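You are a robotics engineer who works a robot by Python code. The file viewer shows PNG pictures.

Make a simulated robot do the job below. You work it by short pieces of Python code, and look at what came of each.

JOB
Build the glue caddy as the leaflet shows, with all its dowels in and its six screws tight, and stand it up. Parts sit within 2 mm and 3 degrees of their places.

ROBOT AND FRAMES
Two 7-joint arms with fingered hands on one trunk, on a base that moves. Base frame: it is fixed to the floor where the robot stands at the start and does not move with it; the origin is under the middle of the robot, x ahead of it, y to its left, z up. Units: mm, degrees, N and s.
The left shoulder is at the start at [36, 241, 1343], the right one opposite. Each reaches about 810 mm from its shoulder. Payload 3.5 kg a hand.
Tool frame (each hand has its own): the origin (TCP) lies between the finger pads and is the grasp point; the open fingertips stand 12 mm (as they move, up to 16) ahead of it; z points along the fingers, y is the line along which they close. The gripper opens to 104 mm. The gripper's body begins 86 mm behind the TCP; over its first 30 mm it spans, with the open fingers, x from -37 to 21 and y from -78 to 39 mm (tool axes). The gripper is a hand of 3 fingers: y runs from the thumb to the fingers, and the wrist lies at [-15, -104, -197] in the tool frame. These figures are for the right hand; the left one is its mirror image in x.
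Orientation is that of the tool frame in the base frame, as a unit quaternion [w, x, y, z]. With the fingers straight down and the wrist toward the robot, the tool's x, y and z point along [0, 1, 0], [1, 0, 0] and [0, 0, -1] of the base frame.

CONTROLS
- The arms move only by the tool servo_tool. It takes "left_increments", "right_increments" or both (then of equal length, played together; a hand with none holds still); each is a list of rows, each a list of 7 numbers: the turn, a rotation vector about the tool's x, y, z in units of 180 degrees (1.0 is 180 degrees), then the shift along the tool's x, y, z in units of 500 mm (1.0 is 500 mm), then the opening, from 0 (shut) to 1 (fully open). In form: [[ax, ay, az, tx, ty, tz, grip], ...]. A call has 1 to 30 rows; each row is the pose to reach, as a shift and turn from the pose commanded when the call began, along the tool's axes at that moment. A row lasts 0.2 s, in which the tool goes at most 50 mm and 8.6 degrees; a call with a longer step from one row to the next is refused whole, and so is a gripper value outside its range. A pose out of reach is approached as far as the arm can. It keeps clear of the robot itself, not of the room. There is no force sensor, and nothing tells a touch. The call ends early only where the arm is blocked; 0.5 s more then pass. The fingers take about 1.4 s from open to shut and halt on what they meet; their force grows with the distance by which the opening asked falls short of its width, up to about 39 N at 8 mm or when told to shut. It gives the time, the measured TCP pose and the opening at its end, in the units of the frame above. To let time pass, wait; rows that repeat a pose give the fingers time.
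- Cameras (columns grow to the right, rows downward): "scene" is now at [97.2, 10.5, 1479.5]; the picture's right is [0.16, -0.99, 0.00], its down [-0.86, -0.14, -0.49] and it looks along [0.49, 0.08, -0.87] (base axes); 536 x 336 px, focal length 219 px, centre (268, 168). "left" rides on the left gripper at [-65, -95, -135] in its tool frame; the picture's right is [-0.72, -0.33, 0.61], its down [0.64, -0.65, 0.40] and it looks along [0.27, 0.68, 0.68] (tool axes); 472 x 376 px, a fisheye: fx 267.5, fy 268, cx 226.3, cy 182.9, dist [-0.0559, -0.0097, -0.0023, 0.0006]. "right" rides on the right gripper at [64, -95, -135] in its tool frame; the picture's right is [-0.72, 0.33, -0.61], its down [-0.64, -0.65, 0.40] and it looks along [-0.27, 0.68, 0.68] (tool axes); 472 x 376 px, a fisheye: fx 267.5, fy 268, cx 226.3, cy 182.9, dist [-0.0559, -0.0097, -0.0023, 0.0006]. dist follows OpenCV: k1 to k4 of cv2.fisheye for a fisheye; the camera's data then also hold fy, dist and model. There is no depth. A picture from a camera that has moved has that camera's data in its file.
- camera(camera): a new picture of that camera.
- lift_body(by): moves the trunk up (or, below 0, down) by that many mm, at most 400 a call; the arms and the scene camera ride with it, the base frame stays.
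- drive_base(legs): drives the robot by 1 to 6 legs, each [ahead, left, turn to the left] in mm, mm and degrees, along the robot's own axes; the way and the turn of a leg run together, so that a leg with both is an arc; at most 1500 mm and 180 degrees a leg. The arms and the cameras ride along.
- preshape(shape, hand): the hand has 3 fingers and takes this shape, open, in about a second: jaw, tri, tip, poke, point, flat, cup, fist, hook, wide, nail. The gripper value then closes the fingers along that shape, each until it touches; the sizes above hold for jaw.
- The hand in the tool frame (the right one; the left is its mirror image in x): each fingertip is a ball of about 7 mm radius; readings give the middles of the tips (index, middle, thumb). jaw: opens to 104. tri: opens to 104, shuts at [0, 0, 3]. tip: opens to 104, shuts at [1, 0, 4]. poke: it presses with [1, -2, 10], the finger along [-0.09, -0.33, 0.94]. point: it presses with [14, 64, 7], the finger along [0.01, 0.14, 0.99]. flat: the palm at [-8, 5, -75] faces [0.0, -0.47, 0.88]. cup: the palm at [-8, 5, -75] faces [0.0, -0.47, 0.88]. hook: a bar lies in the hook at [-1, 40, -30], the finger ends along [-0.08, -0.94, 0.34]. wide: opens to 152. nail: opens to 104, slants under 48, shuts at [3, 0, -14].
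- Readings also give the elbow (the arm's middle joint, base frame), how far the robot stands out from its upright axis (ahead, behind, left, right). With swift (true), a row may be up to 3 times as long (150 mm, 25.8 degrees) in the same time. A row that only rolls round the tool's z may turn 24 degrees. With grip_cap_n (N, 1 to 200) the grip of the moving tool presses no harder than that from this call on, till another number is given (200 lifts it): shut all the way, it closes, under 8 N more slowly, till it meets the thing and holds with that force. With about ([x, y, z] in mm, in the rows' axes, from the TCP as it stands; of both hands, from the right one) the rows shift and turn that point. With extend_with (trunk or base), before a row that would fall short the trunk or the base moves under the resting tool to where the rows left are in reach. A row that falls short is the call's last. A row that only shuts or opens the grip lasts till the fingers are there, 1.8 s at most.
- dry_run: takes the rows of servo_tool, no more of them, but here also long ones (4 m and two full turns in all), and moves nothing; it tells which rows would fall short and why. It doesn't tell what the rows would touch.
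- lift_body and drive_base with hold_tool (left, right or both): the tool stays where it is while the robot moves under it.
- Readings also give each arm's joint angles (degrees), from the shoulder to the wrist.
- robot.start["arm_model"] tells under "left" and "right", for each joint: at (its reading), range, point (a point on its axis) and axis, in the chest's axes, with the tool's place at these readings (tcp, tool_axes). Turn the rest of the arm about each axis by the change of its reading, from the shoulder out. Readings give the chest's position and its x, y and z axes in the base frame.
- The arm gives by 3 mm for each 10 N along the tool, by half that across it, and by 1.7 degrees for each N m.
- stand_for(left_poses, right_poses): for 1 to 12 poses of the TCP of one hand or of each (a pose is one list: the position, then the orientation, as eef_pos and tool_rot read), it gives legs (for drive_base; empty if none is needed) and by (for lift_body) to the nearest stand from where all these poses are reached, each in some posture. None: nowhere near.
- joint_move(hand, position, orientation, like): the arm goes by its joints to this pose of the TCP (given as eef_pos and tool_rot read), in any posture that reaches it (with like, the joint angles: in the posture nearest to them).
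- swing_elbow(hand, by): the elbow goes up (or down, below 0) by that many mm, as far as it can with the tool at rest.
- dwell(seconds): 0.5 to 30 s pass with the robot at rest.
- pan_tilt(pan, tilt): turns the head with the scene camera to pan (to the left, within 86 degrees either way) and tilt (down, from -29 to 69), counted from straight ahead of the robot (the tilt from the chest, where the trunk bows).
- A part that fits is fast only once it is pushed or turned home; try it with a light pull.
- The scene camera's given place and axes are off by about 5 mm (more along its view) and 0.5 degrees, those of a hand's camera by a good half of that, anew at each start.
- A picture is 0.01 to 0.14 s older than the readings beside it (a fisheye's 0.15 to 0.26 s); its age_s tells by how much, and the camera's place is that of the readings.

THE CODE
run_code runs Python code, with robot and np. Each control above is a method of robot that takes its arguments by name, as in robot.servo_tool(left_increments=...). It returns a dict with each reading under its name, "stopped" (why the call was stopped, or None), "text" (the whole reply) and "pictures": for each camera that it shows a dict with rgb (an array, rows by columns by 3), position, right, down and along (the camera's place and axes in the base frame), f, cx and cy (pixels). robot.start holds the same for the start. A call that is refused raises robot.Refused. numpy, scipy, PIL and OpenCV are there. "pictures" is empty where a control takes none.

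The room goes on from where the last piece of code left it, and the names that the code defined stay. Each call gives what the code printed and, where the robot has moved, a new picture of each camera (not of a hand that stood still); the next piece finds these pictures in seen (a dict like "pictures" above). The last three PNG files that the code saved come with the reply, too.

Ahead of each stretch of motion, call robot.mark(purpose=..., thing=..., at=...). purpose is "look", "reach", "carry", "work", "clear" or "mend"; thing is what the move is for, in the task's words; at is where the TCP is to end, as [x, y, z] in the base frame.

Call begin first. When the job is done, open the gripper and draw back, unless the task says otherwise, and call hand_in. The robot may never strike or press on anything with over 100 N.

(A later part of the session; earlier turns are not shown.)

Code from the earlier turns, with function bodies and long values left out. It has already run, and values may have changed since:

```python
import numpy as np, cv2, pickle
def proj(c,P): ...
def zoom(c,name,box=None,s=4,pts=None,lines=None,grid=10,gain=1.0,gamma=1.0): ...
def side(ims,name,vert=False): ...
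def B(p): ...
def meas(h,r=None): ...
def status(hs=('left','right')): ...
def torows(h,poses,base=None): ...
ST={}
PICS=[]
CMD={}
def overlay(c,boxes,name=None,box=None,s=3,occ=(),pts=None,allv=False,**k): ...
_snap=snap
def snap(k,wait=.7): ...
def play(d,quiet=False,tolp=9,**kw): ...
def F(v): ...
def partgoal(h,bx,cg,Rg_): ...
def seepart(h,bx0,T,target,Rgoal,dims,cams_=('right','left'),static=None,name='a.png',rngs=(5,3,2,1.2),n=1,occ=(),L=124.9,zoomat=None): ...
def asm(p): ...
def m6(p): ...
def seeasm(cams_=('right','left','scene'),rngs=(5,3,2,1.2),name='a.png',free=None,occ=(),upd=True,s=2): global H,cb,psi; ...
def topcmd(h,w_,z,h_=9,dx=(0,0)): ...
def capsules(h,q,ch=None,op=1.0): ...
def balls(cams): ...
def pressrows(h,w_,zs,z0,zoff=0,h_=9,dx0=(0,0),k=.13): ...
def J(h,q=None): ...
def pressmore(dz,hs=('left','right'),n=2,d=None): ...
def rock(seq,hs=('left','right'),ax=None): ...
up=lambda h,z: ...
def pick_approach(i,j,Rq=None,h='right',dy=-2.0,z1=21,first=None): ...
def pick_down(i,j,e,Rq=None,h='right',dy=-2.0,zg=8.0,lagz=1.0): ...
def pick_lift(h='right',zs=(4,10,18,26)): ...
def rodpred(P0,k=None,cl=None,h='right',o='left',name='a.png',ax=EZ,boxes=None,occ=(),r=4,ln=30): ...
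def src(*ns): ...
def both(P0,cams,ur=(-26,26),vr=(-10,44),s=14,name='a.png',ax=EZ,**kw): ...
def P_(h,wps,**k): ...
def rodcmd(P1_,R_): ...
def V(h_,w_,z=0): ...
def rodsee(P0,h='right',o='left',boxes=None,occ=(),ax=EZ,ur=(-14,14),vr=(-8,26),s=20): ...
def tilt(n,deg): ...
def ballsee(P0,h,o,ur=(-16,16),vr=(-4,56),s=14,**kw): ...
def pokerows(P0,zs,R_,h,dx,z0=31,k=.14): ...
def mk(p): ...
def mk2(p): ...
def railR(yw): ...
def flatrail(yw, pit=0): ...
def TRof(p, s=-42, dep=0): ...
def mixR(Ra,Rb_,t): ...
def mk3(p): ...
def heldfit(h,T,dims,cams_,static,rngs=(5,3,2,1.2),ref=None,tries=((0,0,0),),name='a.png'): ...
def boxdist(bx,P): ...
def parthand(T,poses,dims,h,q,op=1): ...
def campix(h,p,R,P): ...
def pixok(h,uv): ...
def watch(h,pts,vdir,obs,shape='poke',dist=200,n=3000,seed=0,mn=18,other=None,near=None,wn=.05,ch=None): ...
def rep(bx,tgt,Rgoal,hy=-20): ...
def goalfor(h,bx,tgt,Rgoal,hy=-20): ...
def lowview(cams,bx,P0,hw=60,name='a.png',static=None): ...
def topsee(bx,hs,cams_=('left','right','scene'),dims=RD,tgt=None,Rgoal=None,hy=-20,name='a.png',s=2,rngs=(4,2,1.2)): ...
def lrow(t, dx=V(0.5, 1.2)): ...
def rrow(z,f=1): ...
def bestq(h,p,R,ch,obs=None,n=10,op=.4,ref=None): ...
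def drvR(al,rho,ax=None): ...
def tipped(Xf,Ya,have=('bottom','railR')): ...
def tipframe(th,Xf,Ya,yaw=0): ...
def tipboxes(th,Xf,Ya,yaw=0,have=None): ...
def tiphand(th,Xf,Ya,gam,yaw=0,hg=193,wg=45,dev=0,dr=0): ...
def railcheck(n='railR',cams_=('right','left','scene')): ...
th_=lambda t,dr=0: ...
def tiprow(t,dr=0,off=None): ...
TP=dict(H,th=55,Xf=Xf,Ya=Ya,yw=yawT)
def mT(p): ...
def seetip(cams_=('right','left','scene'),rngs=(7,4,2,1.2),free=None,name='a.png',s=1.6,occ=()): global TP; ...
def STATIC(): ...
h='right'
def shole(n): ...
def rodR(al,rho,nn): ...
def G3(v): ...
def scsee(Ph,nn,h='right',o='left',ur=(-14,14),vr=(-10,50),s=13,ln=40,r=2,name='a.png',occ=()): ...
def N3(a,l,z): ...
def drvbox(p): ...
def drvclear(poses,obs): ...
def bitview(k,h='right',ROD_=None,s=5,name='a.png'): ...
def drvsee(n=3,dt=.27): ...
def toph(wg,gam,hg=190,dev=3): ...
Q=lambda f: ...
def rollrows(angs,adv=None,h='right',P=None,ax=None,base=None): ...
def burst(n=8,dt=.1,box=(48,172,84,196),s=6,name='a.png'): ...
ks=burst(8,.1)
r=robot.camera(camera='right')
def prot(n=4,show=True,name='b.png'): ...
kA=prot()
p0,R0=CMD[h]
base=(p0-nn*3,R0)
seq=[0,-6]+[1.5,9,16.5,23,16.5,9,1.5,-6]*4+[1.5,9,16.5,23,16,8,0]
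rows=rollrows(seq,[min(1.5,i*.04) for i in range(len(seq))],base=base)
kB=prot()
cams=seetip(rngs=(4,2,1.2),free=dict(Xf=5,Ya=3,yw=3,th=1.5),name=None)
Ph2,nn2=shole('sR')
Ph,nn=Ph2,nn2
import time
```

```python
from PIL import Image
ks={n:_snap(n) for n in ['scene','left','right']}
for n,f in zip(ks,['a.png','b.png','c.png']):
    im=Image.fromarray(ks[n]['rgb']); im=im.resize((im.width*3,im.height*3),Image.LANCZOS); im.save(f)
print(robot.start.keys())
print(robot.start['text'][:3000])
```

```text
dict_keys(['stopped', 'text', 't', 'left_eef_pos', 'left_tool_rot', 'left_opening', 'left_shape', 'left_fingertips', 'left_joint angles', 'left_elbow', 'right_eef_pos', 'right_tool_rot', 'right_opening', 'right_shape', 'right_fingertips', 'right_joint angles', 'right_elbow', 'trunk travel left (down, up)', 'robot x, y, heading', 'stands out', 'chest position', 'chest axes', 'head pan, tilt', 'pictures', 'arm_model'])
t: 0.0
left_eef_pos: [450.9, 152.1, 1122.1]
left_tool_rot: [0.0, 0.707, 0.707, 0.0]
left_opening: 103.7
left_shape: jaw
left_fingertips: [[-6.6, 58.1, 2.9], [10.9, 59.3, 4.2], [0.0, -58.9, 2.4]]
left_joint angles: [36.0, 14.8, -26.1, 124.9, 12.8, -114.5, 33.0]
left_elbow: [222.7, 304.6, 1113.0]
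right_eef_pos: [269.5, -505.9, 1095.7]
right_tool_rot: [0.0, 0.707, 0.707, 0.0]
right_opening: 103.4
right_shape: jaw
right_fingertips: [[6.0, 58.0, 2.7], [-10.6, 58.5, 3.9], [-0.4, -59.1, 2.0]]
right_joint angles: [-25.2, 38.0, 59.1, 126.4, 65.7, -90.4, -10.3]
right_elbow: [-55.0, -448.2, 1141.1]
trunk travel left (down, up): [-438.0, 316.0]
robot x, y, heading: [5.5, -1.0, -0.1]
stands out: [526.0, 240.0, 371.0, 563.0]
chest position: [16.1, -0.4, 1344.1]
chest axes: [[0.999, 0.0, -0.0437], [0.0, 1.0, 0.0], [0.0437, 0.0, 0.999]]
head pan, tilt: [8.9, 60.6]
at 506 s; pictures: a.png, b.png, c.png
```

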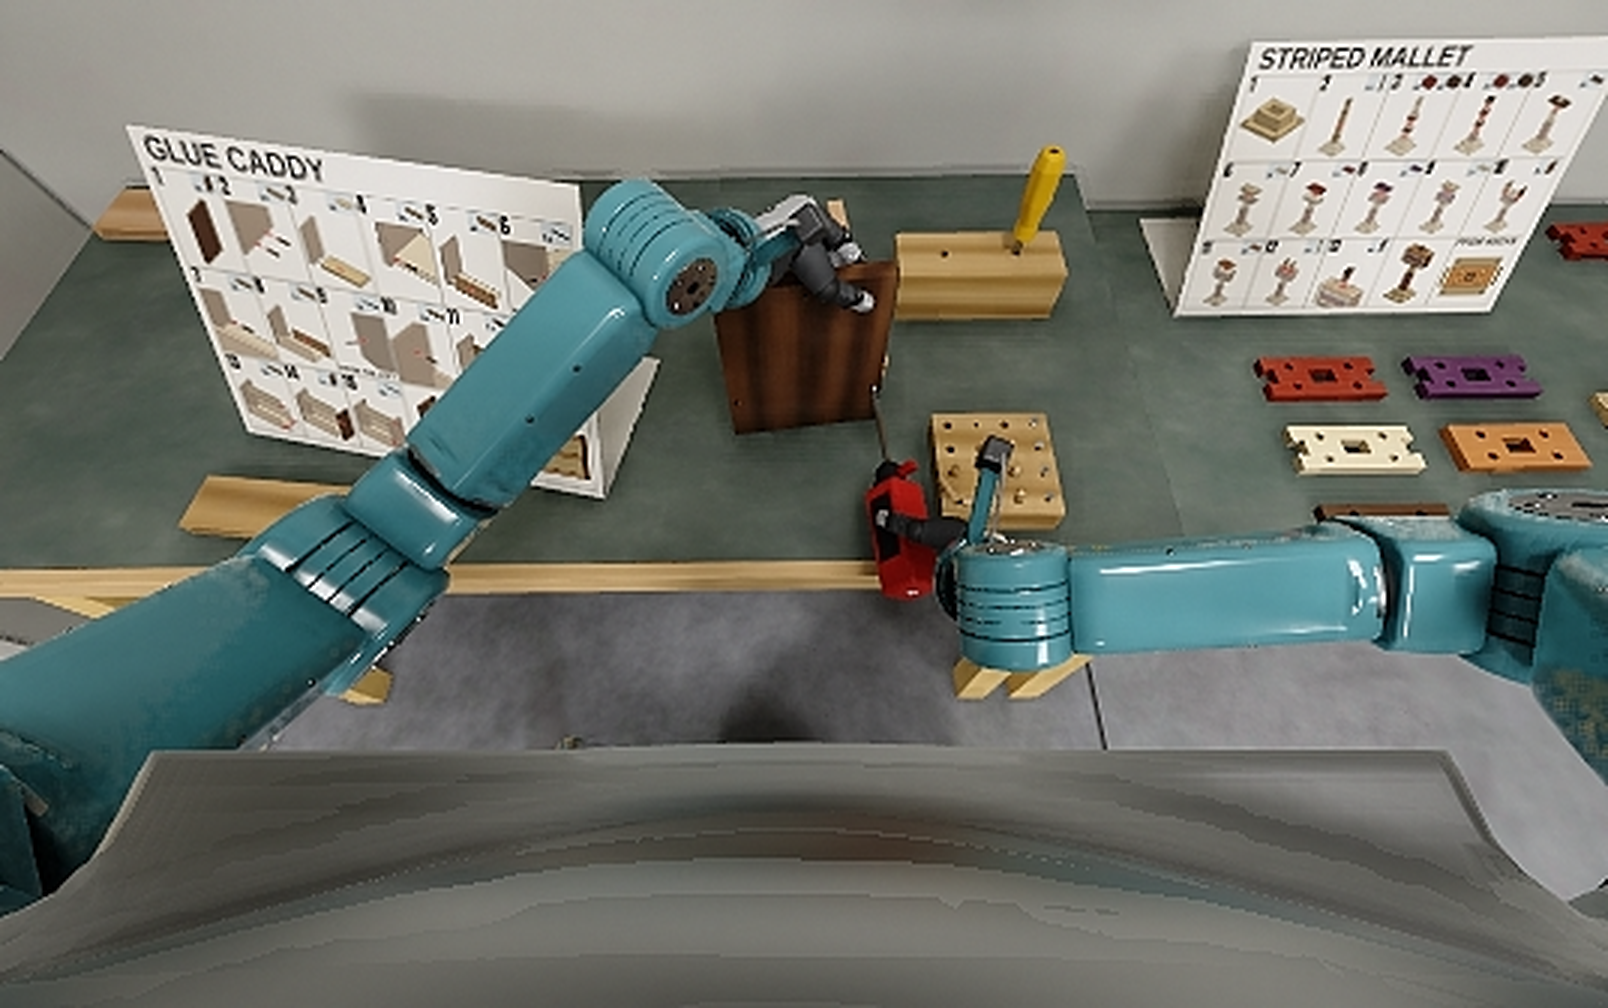

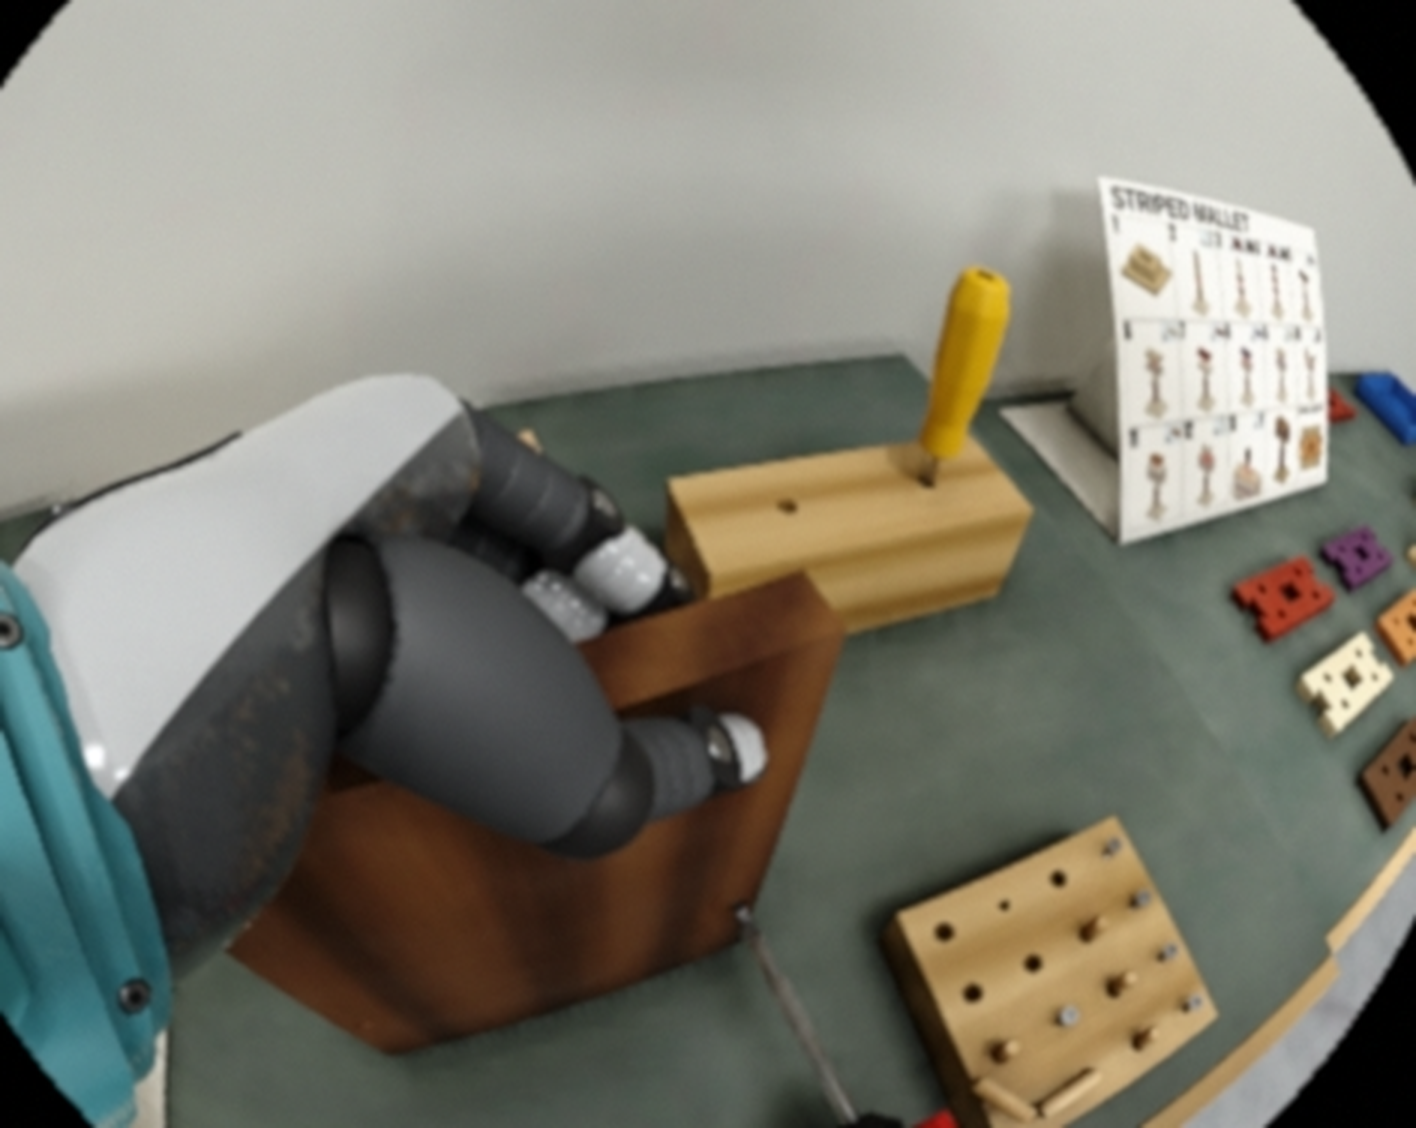

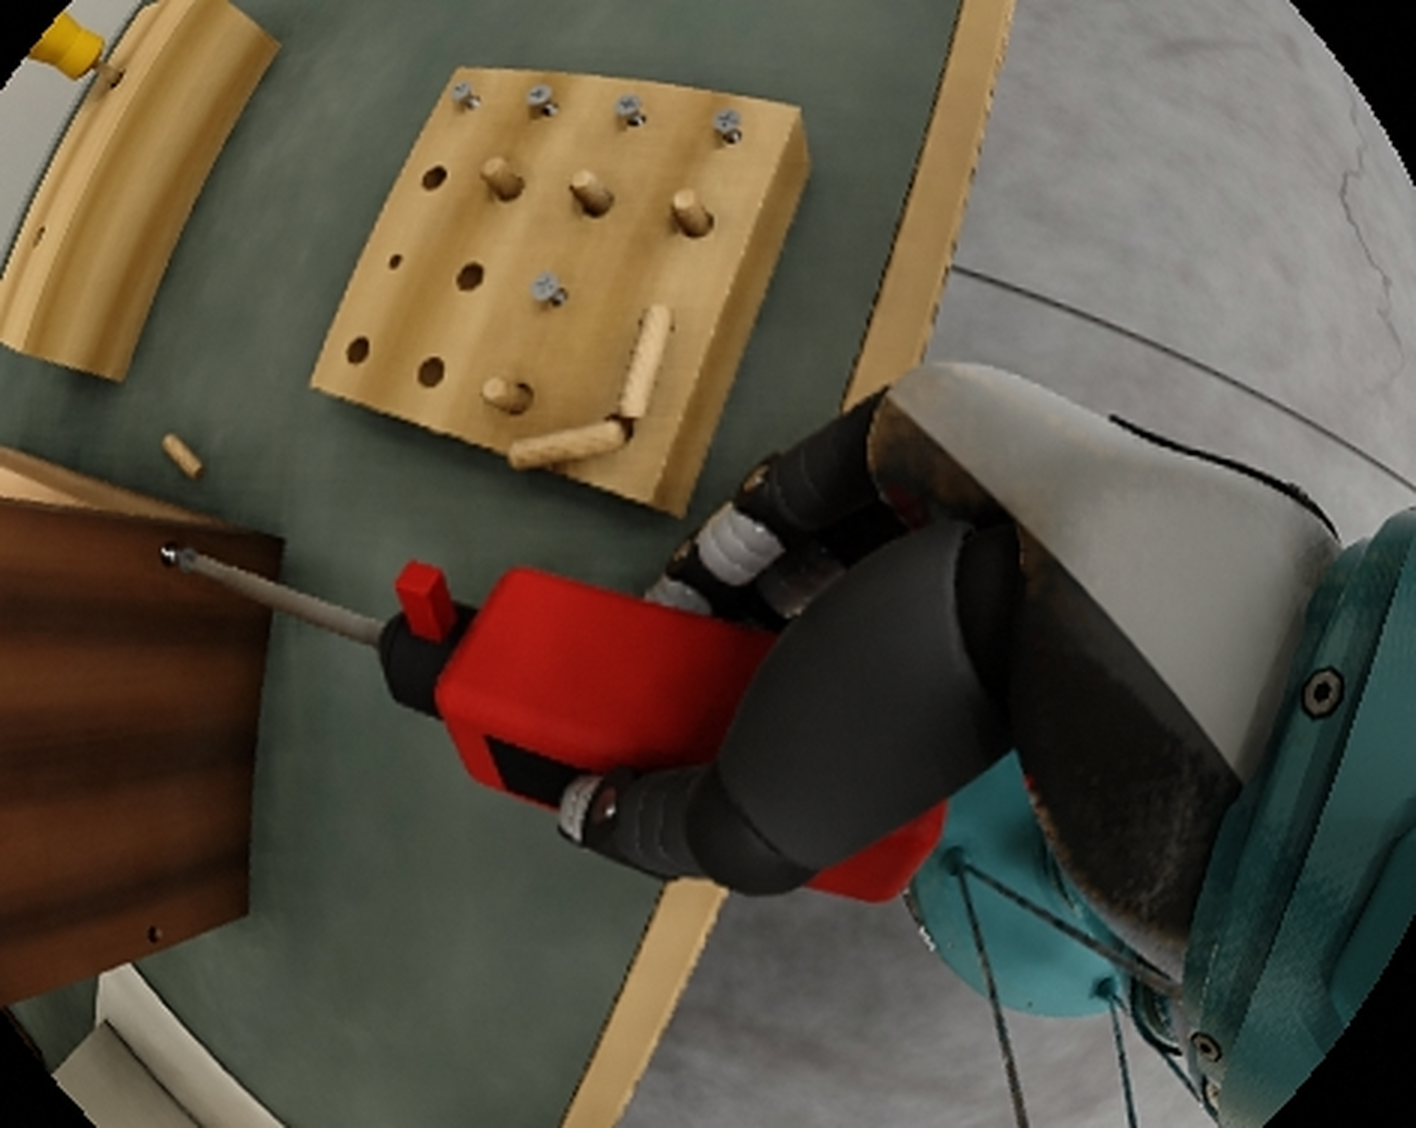

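```python
for i,c in enumerate(PICS):
    if c['t']>440: print(i,c['name'][0],round(c['t'],1),np.round(B(c['right_eef_pos']),1),c['right_opening'],end=' | ')
import inspect
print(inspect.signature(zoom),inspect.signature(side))
```

```text
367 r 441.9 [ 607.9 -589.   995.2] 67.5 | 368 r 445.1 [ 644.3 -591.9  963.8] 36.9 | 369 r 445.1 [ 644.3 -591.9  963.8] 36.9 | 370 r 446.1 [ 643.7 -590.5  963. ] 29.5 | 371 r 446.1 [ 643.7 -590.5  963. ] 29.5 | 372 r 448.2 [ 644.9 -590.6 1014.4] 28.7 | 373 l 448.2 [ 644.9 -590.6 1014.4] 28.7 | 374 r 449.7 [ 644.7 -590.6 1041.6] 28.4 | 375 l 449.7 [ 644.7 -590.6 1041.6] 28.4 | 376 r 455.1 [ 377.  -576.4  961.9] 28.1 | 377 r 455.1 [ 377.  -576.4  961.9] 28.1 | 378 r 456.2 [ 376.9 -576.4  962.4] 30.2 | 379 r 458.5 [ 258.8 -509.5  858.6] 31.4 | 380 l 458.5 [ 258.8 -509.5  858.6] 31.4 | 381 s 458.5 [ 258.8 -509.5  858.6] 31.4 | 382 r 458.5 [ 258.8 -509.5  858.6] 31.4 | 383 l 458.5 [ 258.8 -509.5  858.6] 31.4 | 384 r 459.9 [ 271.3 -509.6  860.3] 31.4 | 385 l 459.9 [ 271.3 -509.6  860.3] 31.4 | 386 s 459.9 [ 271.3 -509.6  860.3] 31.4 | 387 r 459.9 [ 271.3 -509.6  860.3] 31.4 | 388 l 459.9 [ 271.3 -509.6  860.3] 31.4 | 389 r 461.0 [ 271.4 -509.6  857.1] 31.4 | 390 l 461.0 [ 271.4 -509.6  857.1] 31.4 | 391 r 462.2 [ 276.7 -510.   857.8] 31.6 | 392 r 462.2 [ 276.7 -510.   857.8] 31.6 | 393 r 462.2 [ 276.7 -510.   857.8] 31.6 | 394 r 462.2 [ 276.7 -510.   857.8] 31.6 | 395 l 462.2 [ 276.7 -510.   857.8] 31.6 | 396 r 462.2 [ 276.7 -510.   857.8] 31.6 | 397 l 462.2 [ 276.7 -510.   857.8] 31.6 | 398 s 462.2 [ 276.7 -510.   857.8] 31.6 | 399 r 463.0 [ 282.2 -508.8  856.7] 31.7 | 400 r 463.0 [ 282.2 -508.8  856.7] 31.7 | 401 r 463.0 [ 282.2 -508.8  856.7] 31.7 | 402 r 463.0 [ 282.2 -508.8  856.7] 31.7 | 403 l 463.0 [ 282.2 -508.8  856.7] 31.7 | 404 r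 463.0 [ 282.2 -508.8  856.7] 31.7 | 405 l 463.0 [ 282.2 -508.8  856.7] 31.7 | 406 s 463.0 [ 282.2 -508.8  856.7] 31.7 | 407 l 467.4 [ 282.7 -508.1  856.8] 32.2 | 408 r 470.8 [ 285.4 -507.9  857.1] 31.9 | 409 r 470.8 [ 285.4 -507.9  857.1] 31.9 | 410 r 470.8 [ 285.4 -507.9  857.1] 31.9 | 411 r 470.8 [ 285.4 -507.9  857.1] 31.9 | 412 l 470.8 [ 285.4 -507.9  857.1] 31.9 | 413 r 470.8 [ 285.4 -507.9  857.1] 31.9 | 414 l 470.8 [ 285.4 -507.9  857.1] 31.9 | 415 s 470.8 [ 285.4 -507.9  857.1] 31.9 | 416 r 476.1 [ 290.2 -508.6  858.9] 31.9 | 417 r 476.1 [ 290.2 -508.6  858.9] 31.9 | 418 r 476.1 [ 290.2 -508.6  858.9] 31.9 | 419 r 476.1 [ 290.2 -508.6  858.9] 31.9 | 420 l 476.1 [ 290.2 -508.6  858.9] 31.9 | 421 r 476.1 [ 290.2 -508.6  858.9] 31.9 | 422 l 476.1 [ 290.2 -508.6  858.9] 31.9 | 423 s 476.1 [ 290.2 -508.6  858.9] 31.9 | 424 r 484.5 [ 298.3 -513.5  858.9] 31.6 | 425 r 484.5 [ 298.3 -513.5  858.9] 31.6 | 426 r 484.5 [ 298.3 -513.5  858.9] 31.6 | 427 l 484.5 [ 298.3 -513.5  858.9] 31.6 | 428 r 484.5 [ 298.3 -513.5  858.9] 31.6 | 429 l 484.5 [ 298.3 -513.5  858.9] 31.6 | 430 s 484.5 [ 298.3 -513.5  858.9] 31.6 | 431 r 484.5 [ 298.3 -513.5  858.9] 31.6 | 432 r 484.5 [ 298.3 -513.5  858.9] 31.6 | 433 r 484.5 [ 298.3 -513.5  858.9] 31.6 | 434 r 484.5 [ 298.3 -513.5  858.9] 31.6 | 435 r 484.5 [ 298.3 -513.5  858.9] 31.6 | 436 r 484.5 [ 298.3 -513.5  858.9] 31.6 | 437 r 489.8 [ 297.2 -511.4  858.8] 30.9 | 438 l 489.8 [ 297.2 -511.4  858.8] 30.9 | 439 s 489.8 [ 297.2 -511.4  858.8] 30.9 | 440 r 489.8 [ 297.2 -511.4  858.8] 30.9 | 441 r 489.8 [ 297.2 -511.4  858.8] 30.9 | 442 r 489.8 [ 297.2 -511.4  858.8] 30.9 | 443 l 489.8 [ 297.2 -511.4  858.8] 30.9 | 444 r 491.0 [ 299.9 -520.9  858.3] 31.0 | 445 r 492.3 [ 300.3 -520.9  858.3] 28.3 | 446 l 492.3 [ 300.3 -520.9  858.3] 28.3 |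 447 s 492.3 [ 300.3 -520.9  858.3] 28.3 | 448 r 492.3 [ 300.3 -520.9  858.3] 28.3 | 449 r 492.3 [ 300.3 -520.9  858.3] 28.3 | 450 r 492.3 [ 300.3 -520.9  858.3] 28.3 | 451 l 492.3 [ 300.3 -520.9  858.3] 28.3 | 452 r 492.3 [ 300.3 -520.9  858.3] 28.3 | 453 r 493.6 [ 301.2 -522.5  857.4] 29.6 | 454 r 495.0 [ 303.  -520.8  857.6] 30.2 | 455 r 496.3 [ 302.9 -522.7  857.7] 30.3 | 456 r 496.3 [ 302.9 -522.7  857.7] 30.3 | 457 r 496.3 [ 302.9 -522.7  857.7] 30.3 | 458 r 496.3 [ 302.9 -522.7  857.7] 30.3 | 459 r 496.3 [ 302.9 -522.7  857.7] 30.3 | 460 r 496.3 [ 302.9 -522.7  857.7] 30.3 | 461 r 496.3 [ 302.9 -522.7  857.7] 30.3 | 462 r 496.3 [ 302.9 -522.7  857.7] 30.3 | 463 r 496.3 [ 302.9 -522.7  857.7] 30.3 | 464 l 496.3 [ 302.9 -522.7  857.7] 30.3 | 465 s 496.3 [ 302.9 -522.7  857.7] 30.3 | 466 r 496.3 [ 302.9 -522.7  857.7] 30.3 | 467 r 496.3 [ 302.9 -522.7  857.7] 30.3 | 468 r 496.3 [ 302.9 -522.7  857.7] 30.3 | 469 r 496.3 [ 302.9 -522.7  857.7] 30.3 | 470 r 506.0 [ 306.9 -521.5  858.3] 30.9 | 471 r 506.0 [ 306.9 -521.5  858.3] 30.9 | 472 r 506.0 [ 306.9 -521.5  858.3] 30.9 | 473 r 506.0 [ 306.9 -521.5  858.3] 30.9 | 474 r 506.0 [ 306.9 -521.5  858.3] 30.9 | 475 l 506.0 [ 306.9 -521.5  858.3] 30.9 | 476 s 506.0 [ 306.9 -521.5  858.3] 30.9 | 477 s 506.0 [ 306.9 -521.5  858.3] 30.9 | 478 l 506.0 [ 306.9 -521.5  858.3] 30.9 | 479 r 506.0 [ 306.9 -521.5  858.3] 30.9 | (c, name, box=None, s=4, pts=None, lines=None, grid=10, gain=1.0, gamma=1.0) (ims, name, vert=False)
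at 506 s; pictures: none, as the robot has not moved
```

```python
from PIL import ImageDraw
def crop(i,box,s,gamma=.7):
    c=PICS[i] if isinstance(i,int) else i
    a=(255*(c['rgb']/255.)**gamma).astype(np.uint8)
    im=Image.fromarray(a).crop(box); im=im.resize((im.width*s,im.height*s),Image.BICUBIC)
    ImageDraw.Draw(im).text((3,3),f"{c.get('id',i)} t{c['t']:.1f}",fill=(255,255,0)); return im
def sheet(ims,nc,name):
    w,h_=ims[0].size; nr=(len(ims)+nc-1)//nc; o=Image.new('RGB',(w*nc,h_*nr))
    for i,im in enumerate(ims): o.paste(im,((i%nc)*w,(i//nc)*h_))
    o.save(name)
ids=[389,391,399,408,416,424,437,444,445,453,455,470]
sheet([crop(i,(36,160,176,240),4) for i in ids],3,'a.png')
sheet([crop(i,(40,168,80,200),10) for i in ids],4,'b.png')
sheet([crop(i,(0,0,472,376),2,1) for i in [367,368,372,376]],2,'c.png')
```

```text
at 506 s; pictures: a.png, b.png, c.png
```

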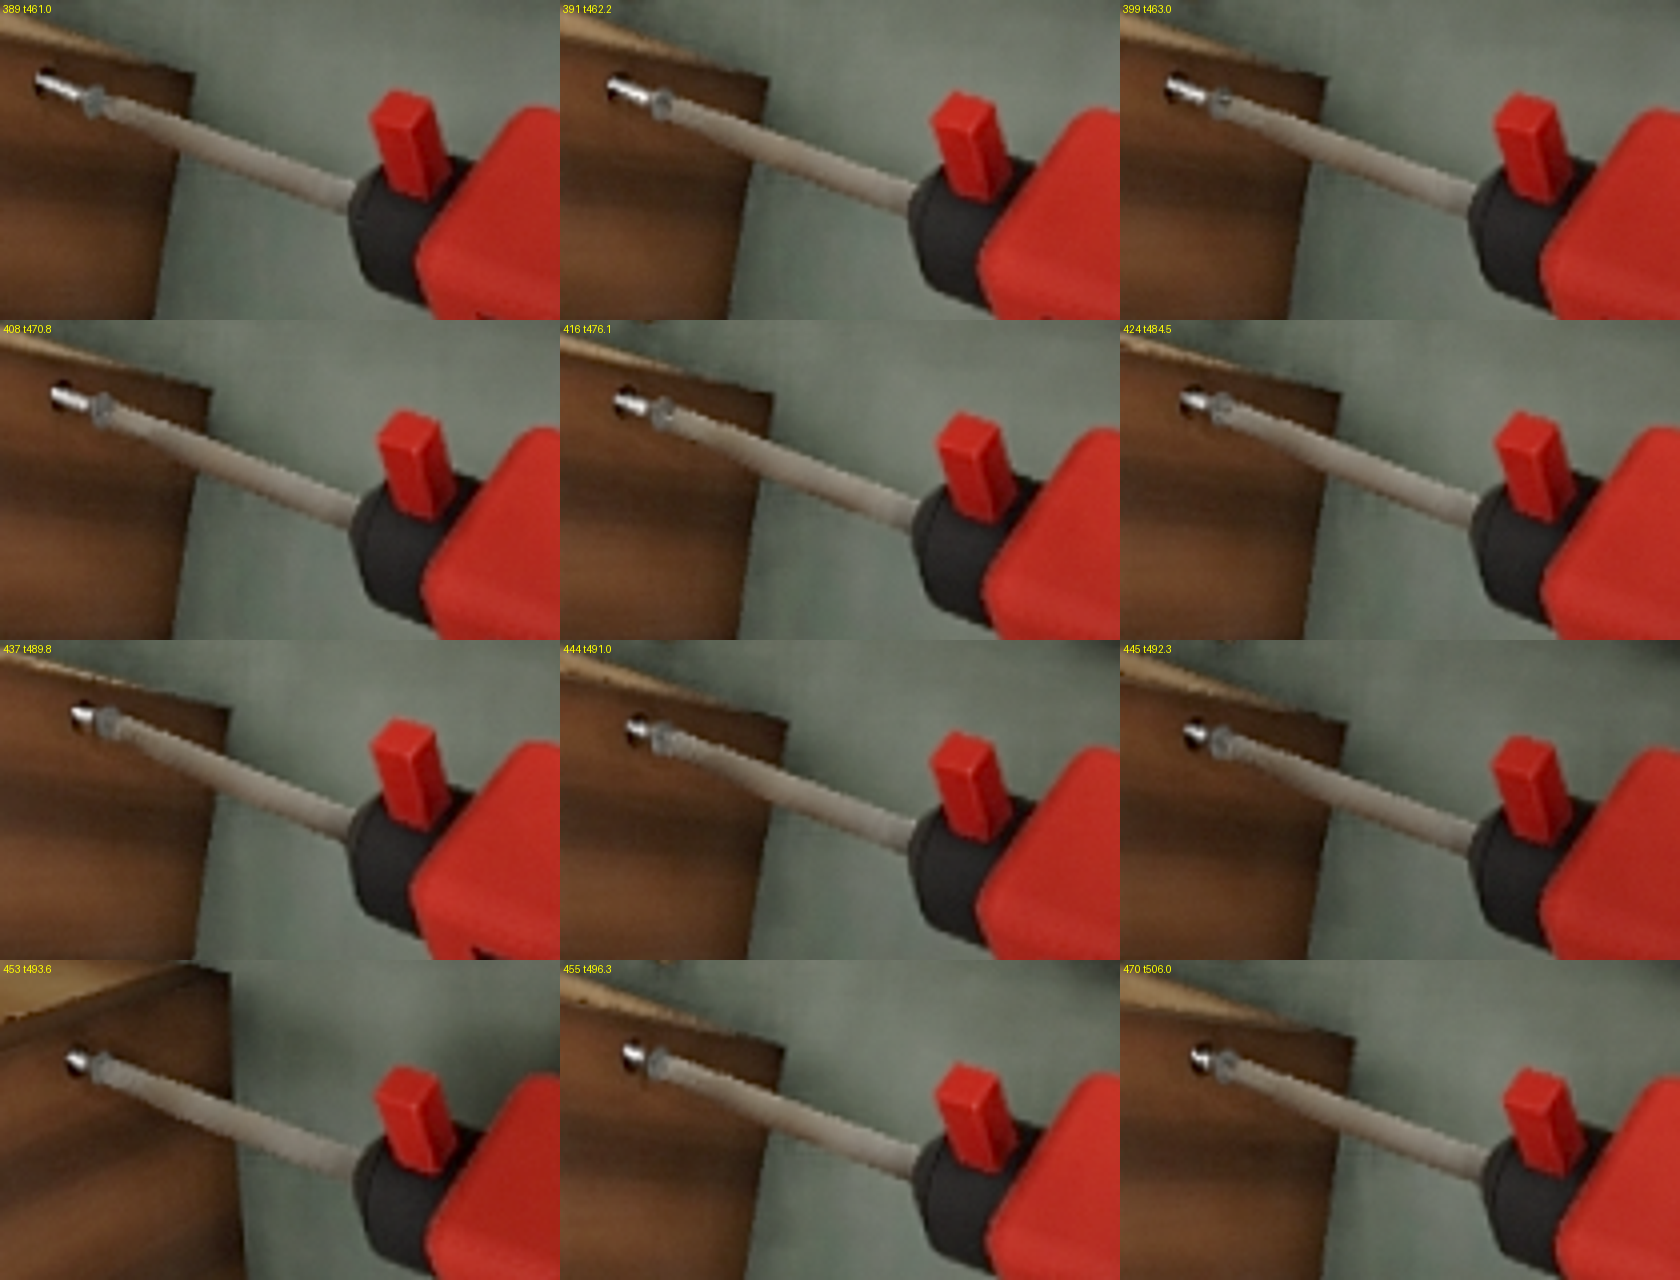

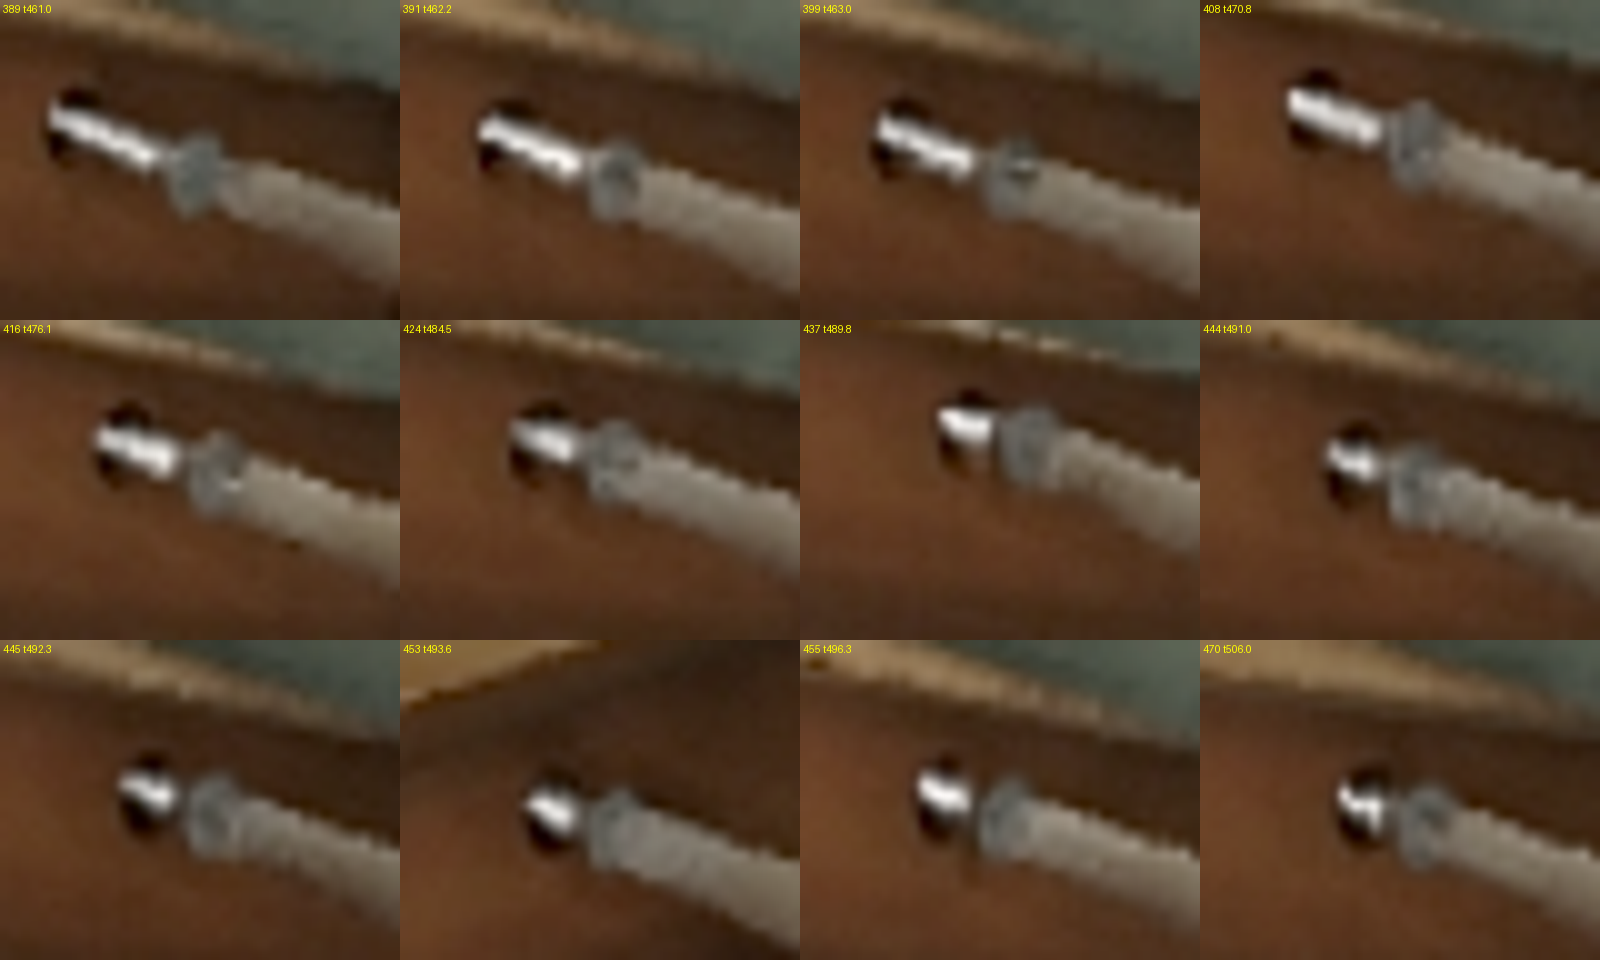

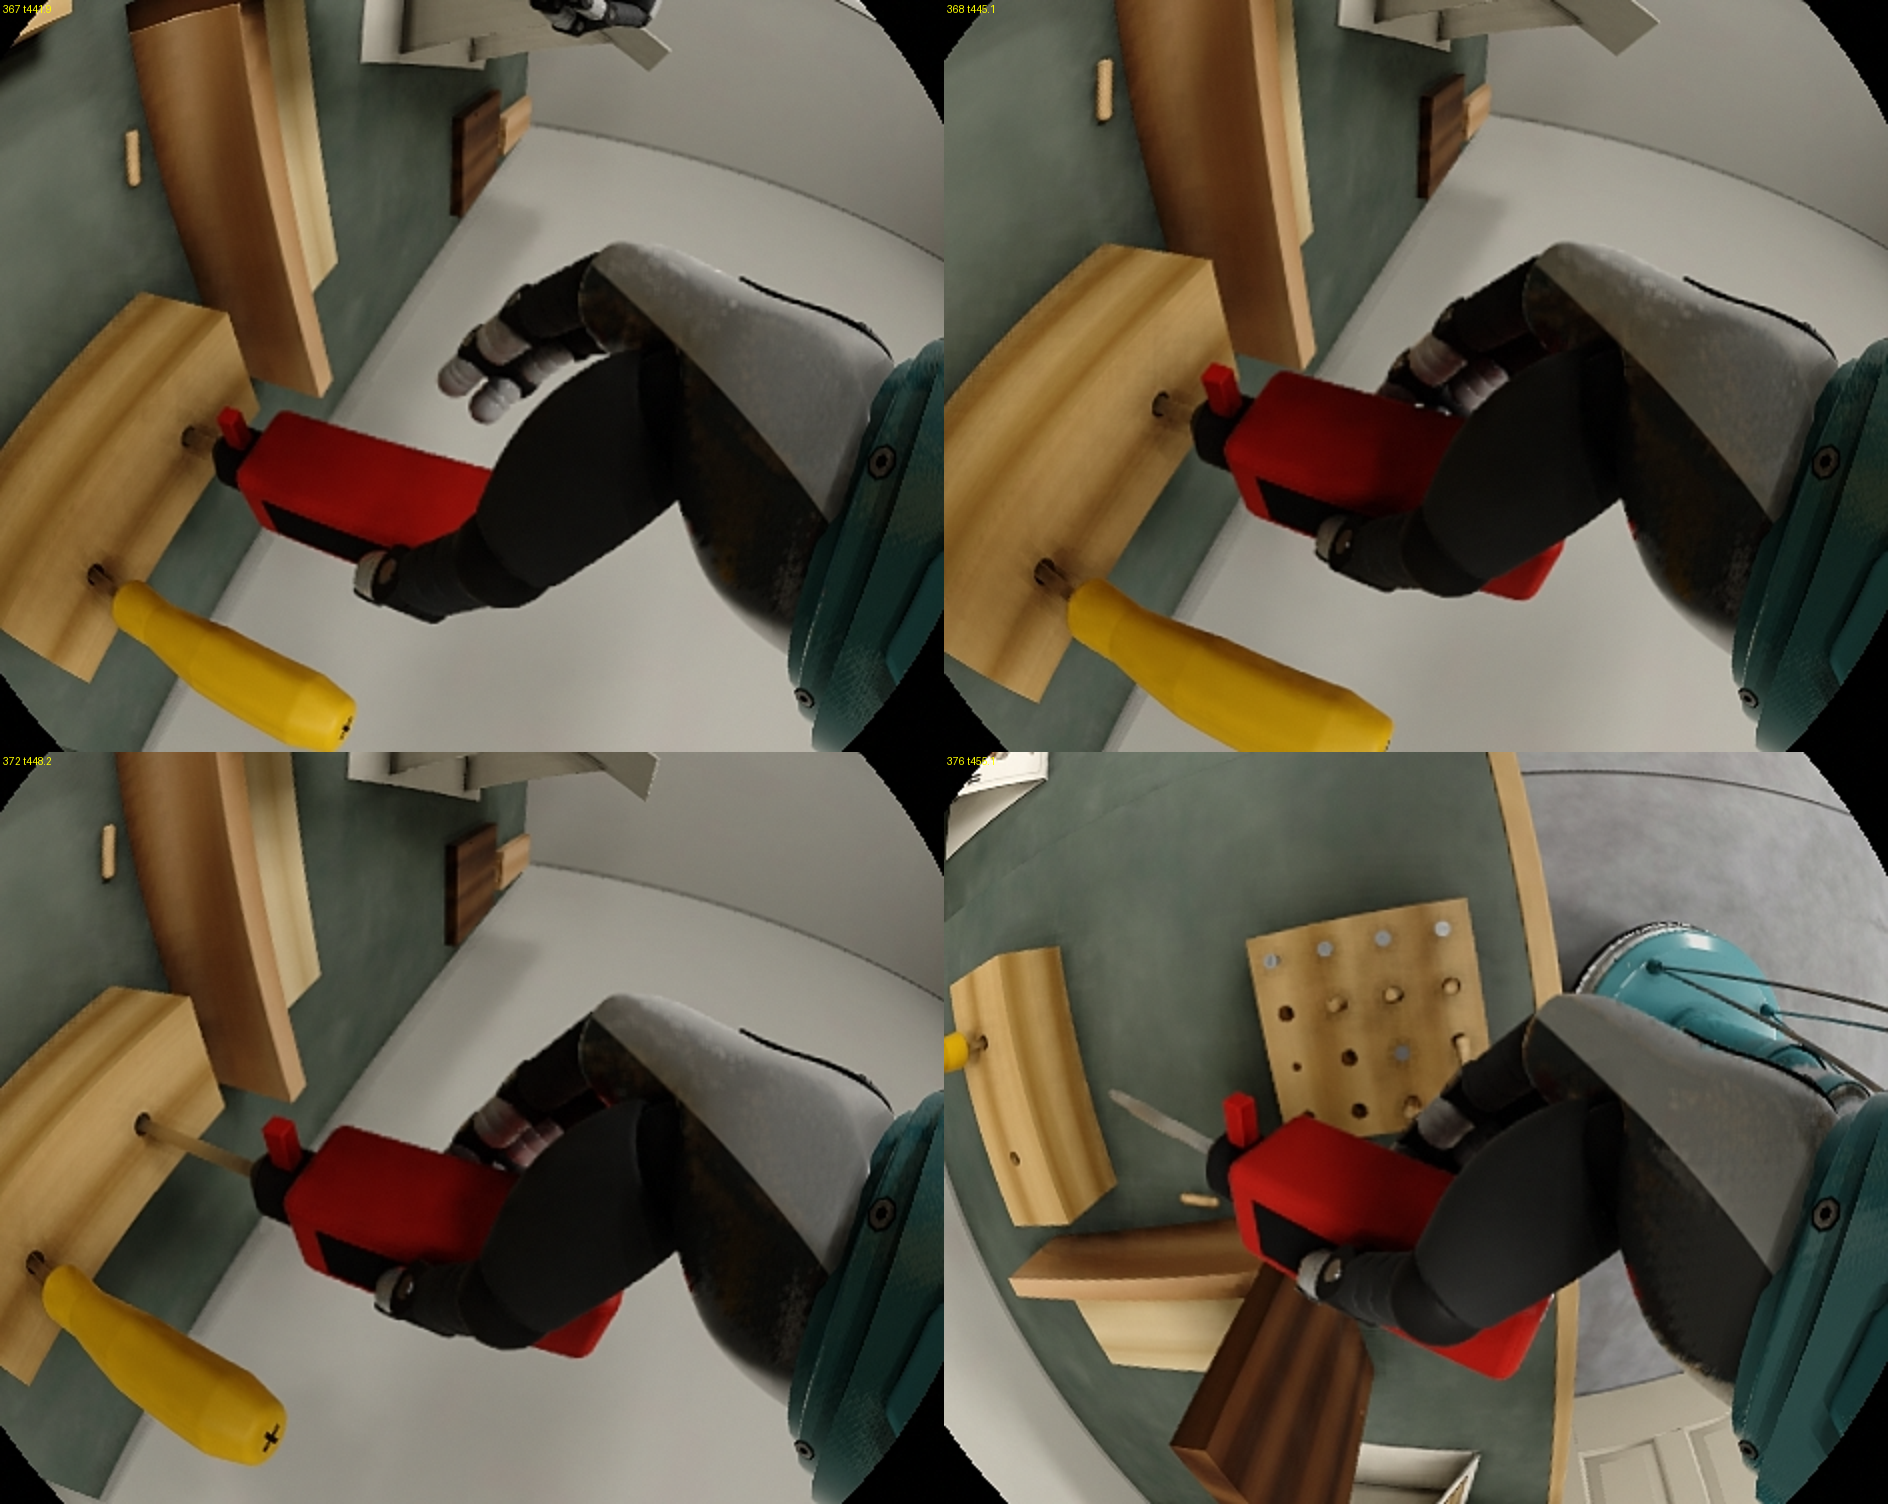

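```python
cams=seetip(name=None)
print({k:round(TP[k],2) for k in ['th','Xf','Ya','yw']})
bx=mT(TP)
ims=[]
for c_ in cams:
    print(c_['name'])
rb=[b for b in bx if b.name=='railR'][0]
o,a,b,n_=tipframe(TP['th'],TP['Xf'],TP['Ya'],TP['yw'])
for c_ in cams:
    far=o+a*80+b*-71+n_*268
    print(c_['name'],proj(c_,far),proj(c_,far+n_*9))
ims=[overlay(c_,bx,None,s=3,gamma=.7) for c_ in cams]
for im,f in zip(ims,['a.png','b.png','c.png']): im.save(f)
```

```text
th=89.93(0.12) Xf=457.29(0.30) Ya=-426.10(0.21) yw=6.62(0.12)
resid [(480, 387, 0.23), (481, 259, 0.17), (482, 174, 0.14)]
{'th': np.float64(89.93), 'Xf': np.float64(457.29), 'Ya': np.float64(-426.1), 'yw': np.float64(6.62)}
right
left
scene
right [-28.09 147.83] [-29.07 147.25]
left [172.15 144.02] [170.79 141.06]
scene [278.12  66.42] [277.76  64.78]
at 506 s; pictures: a.png, b.png, c.png
```

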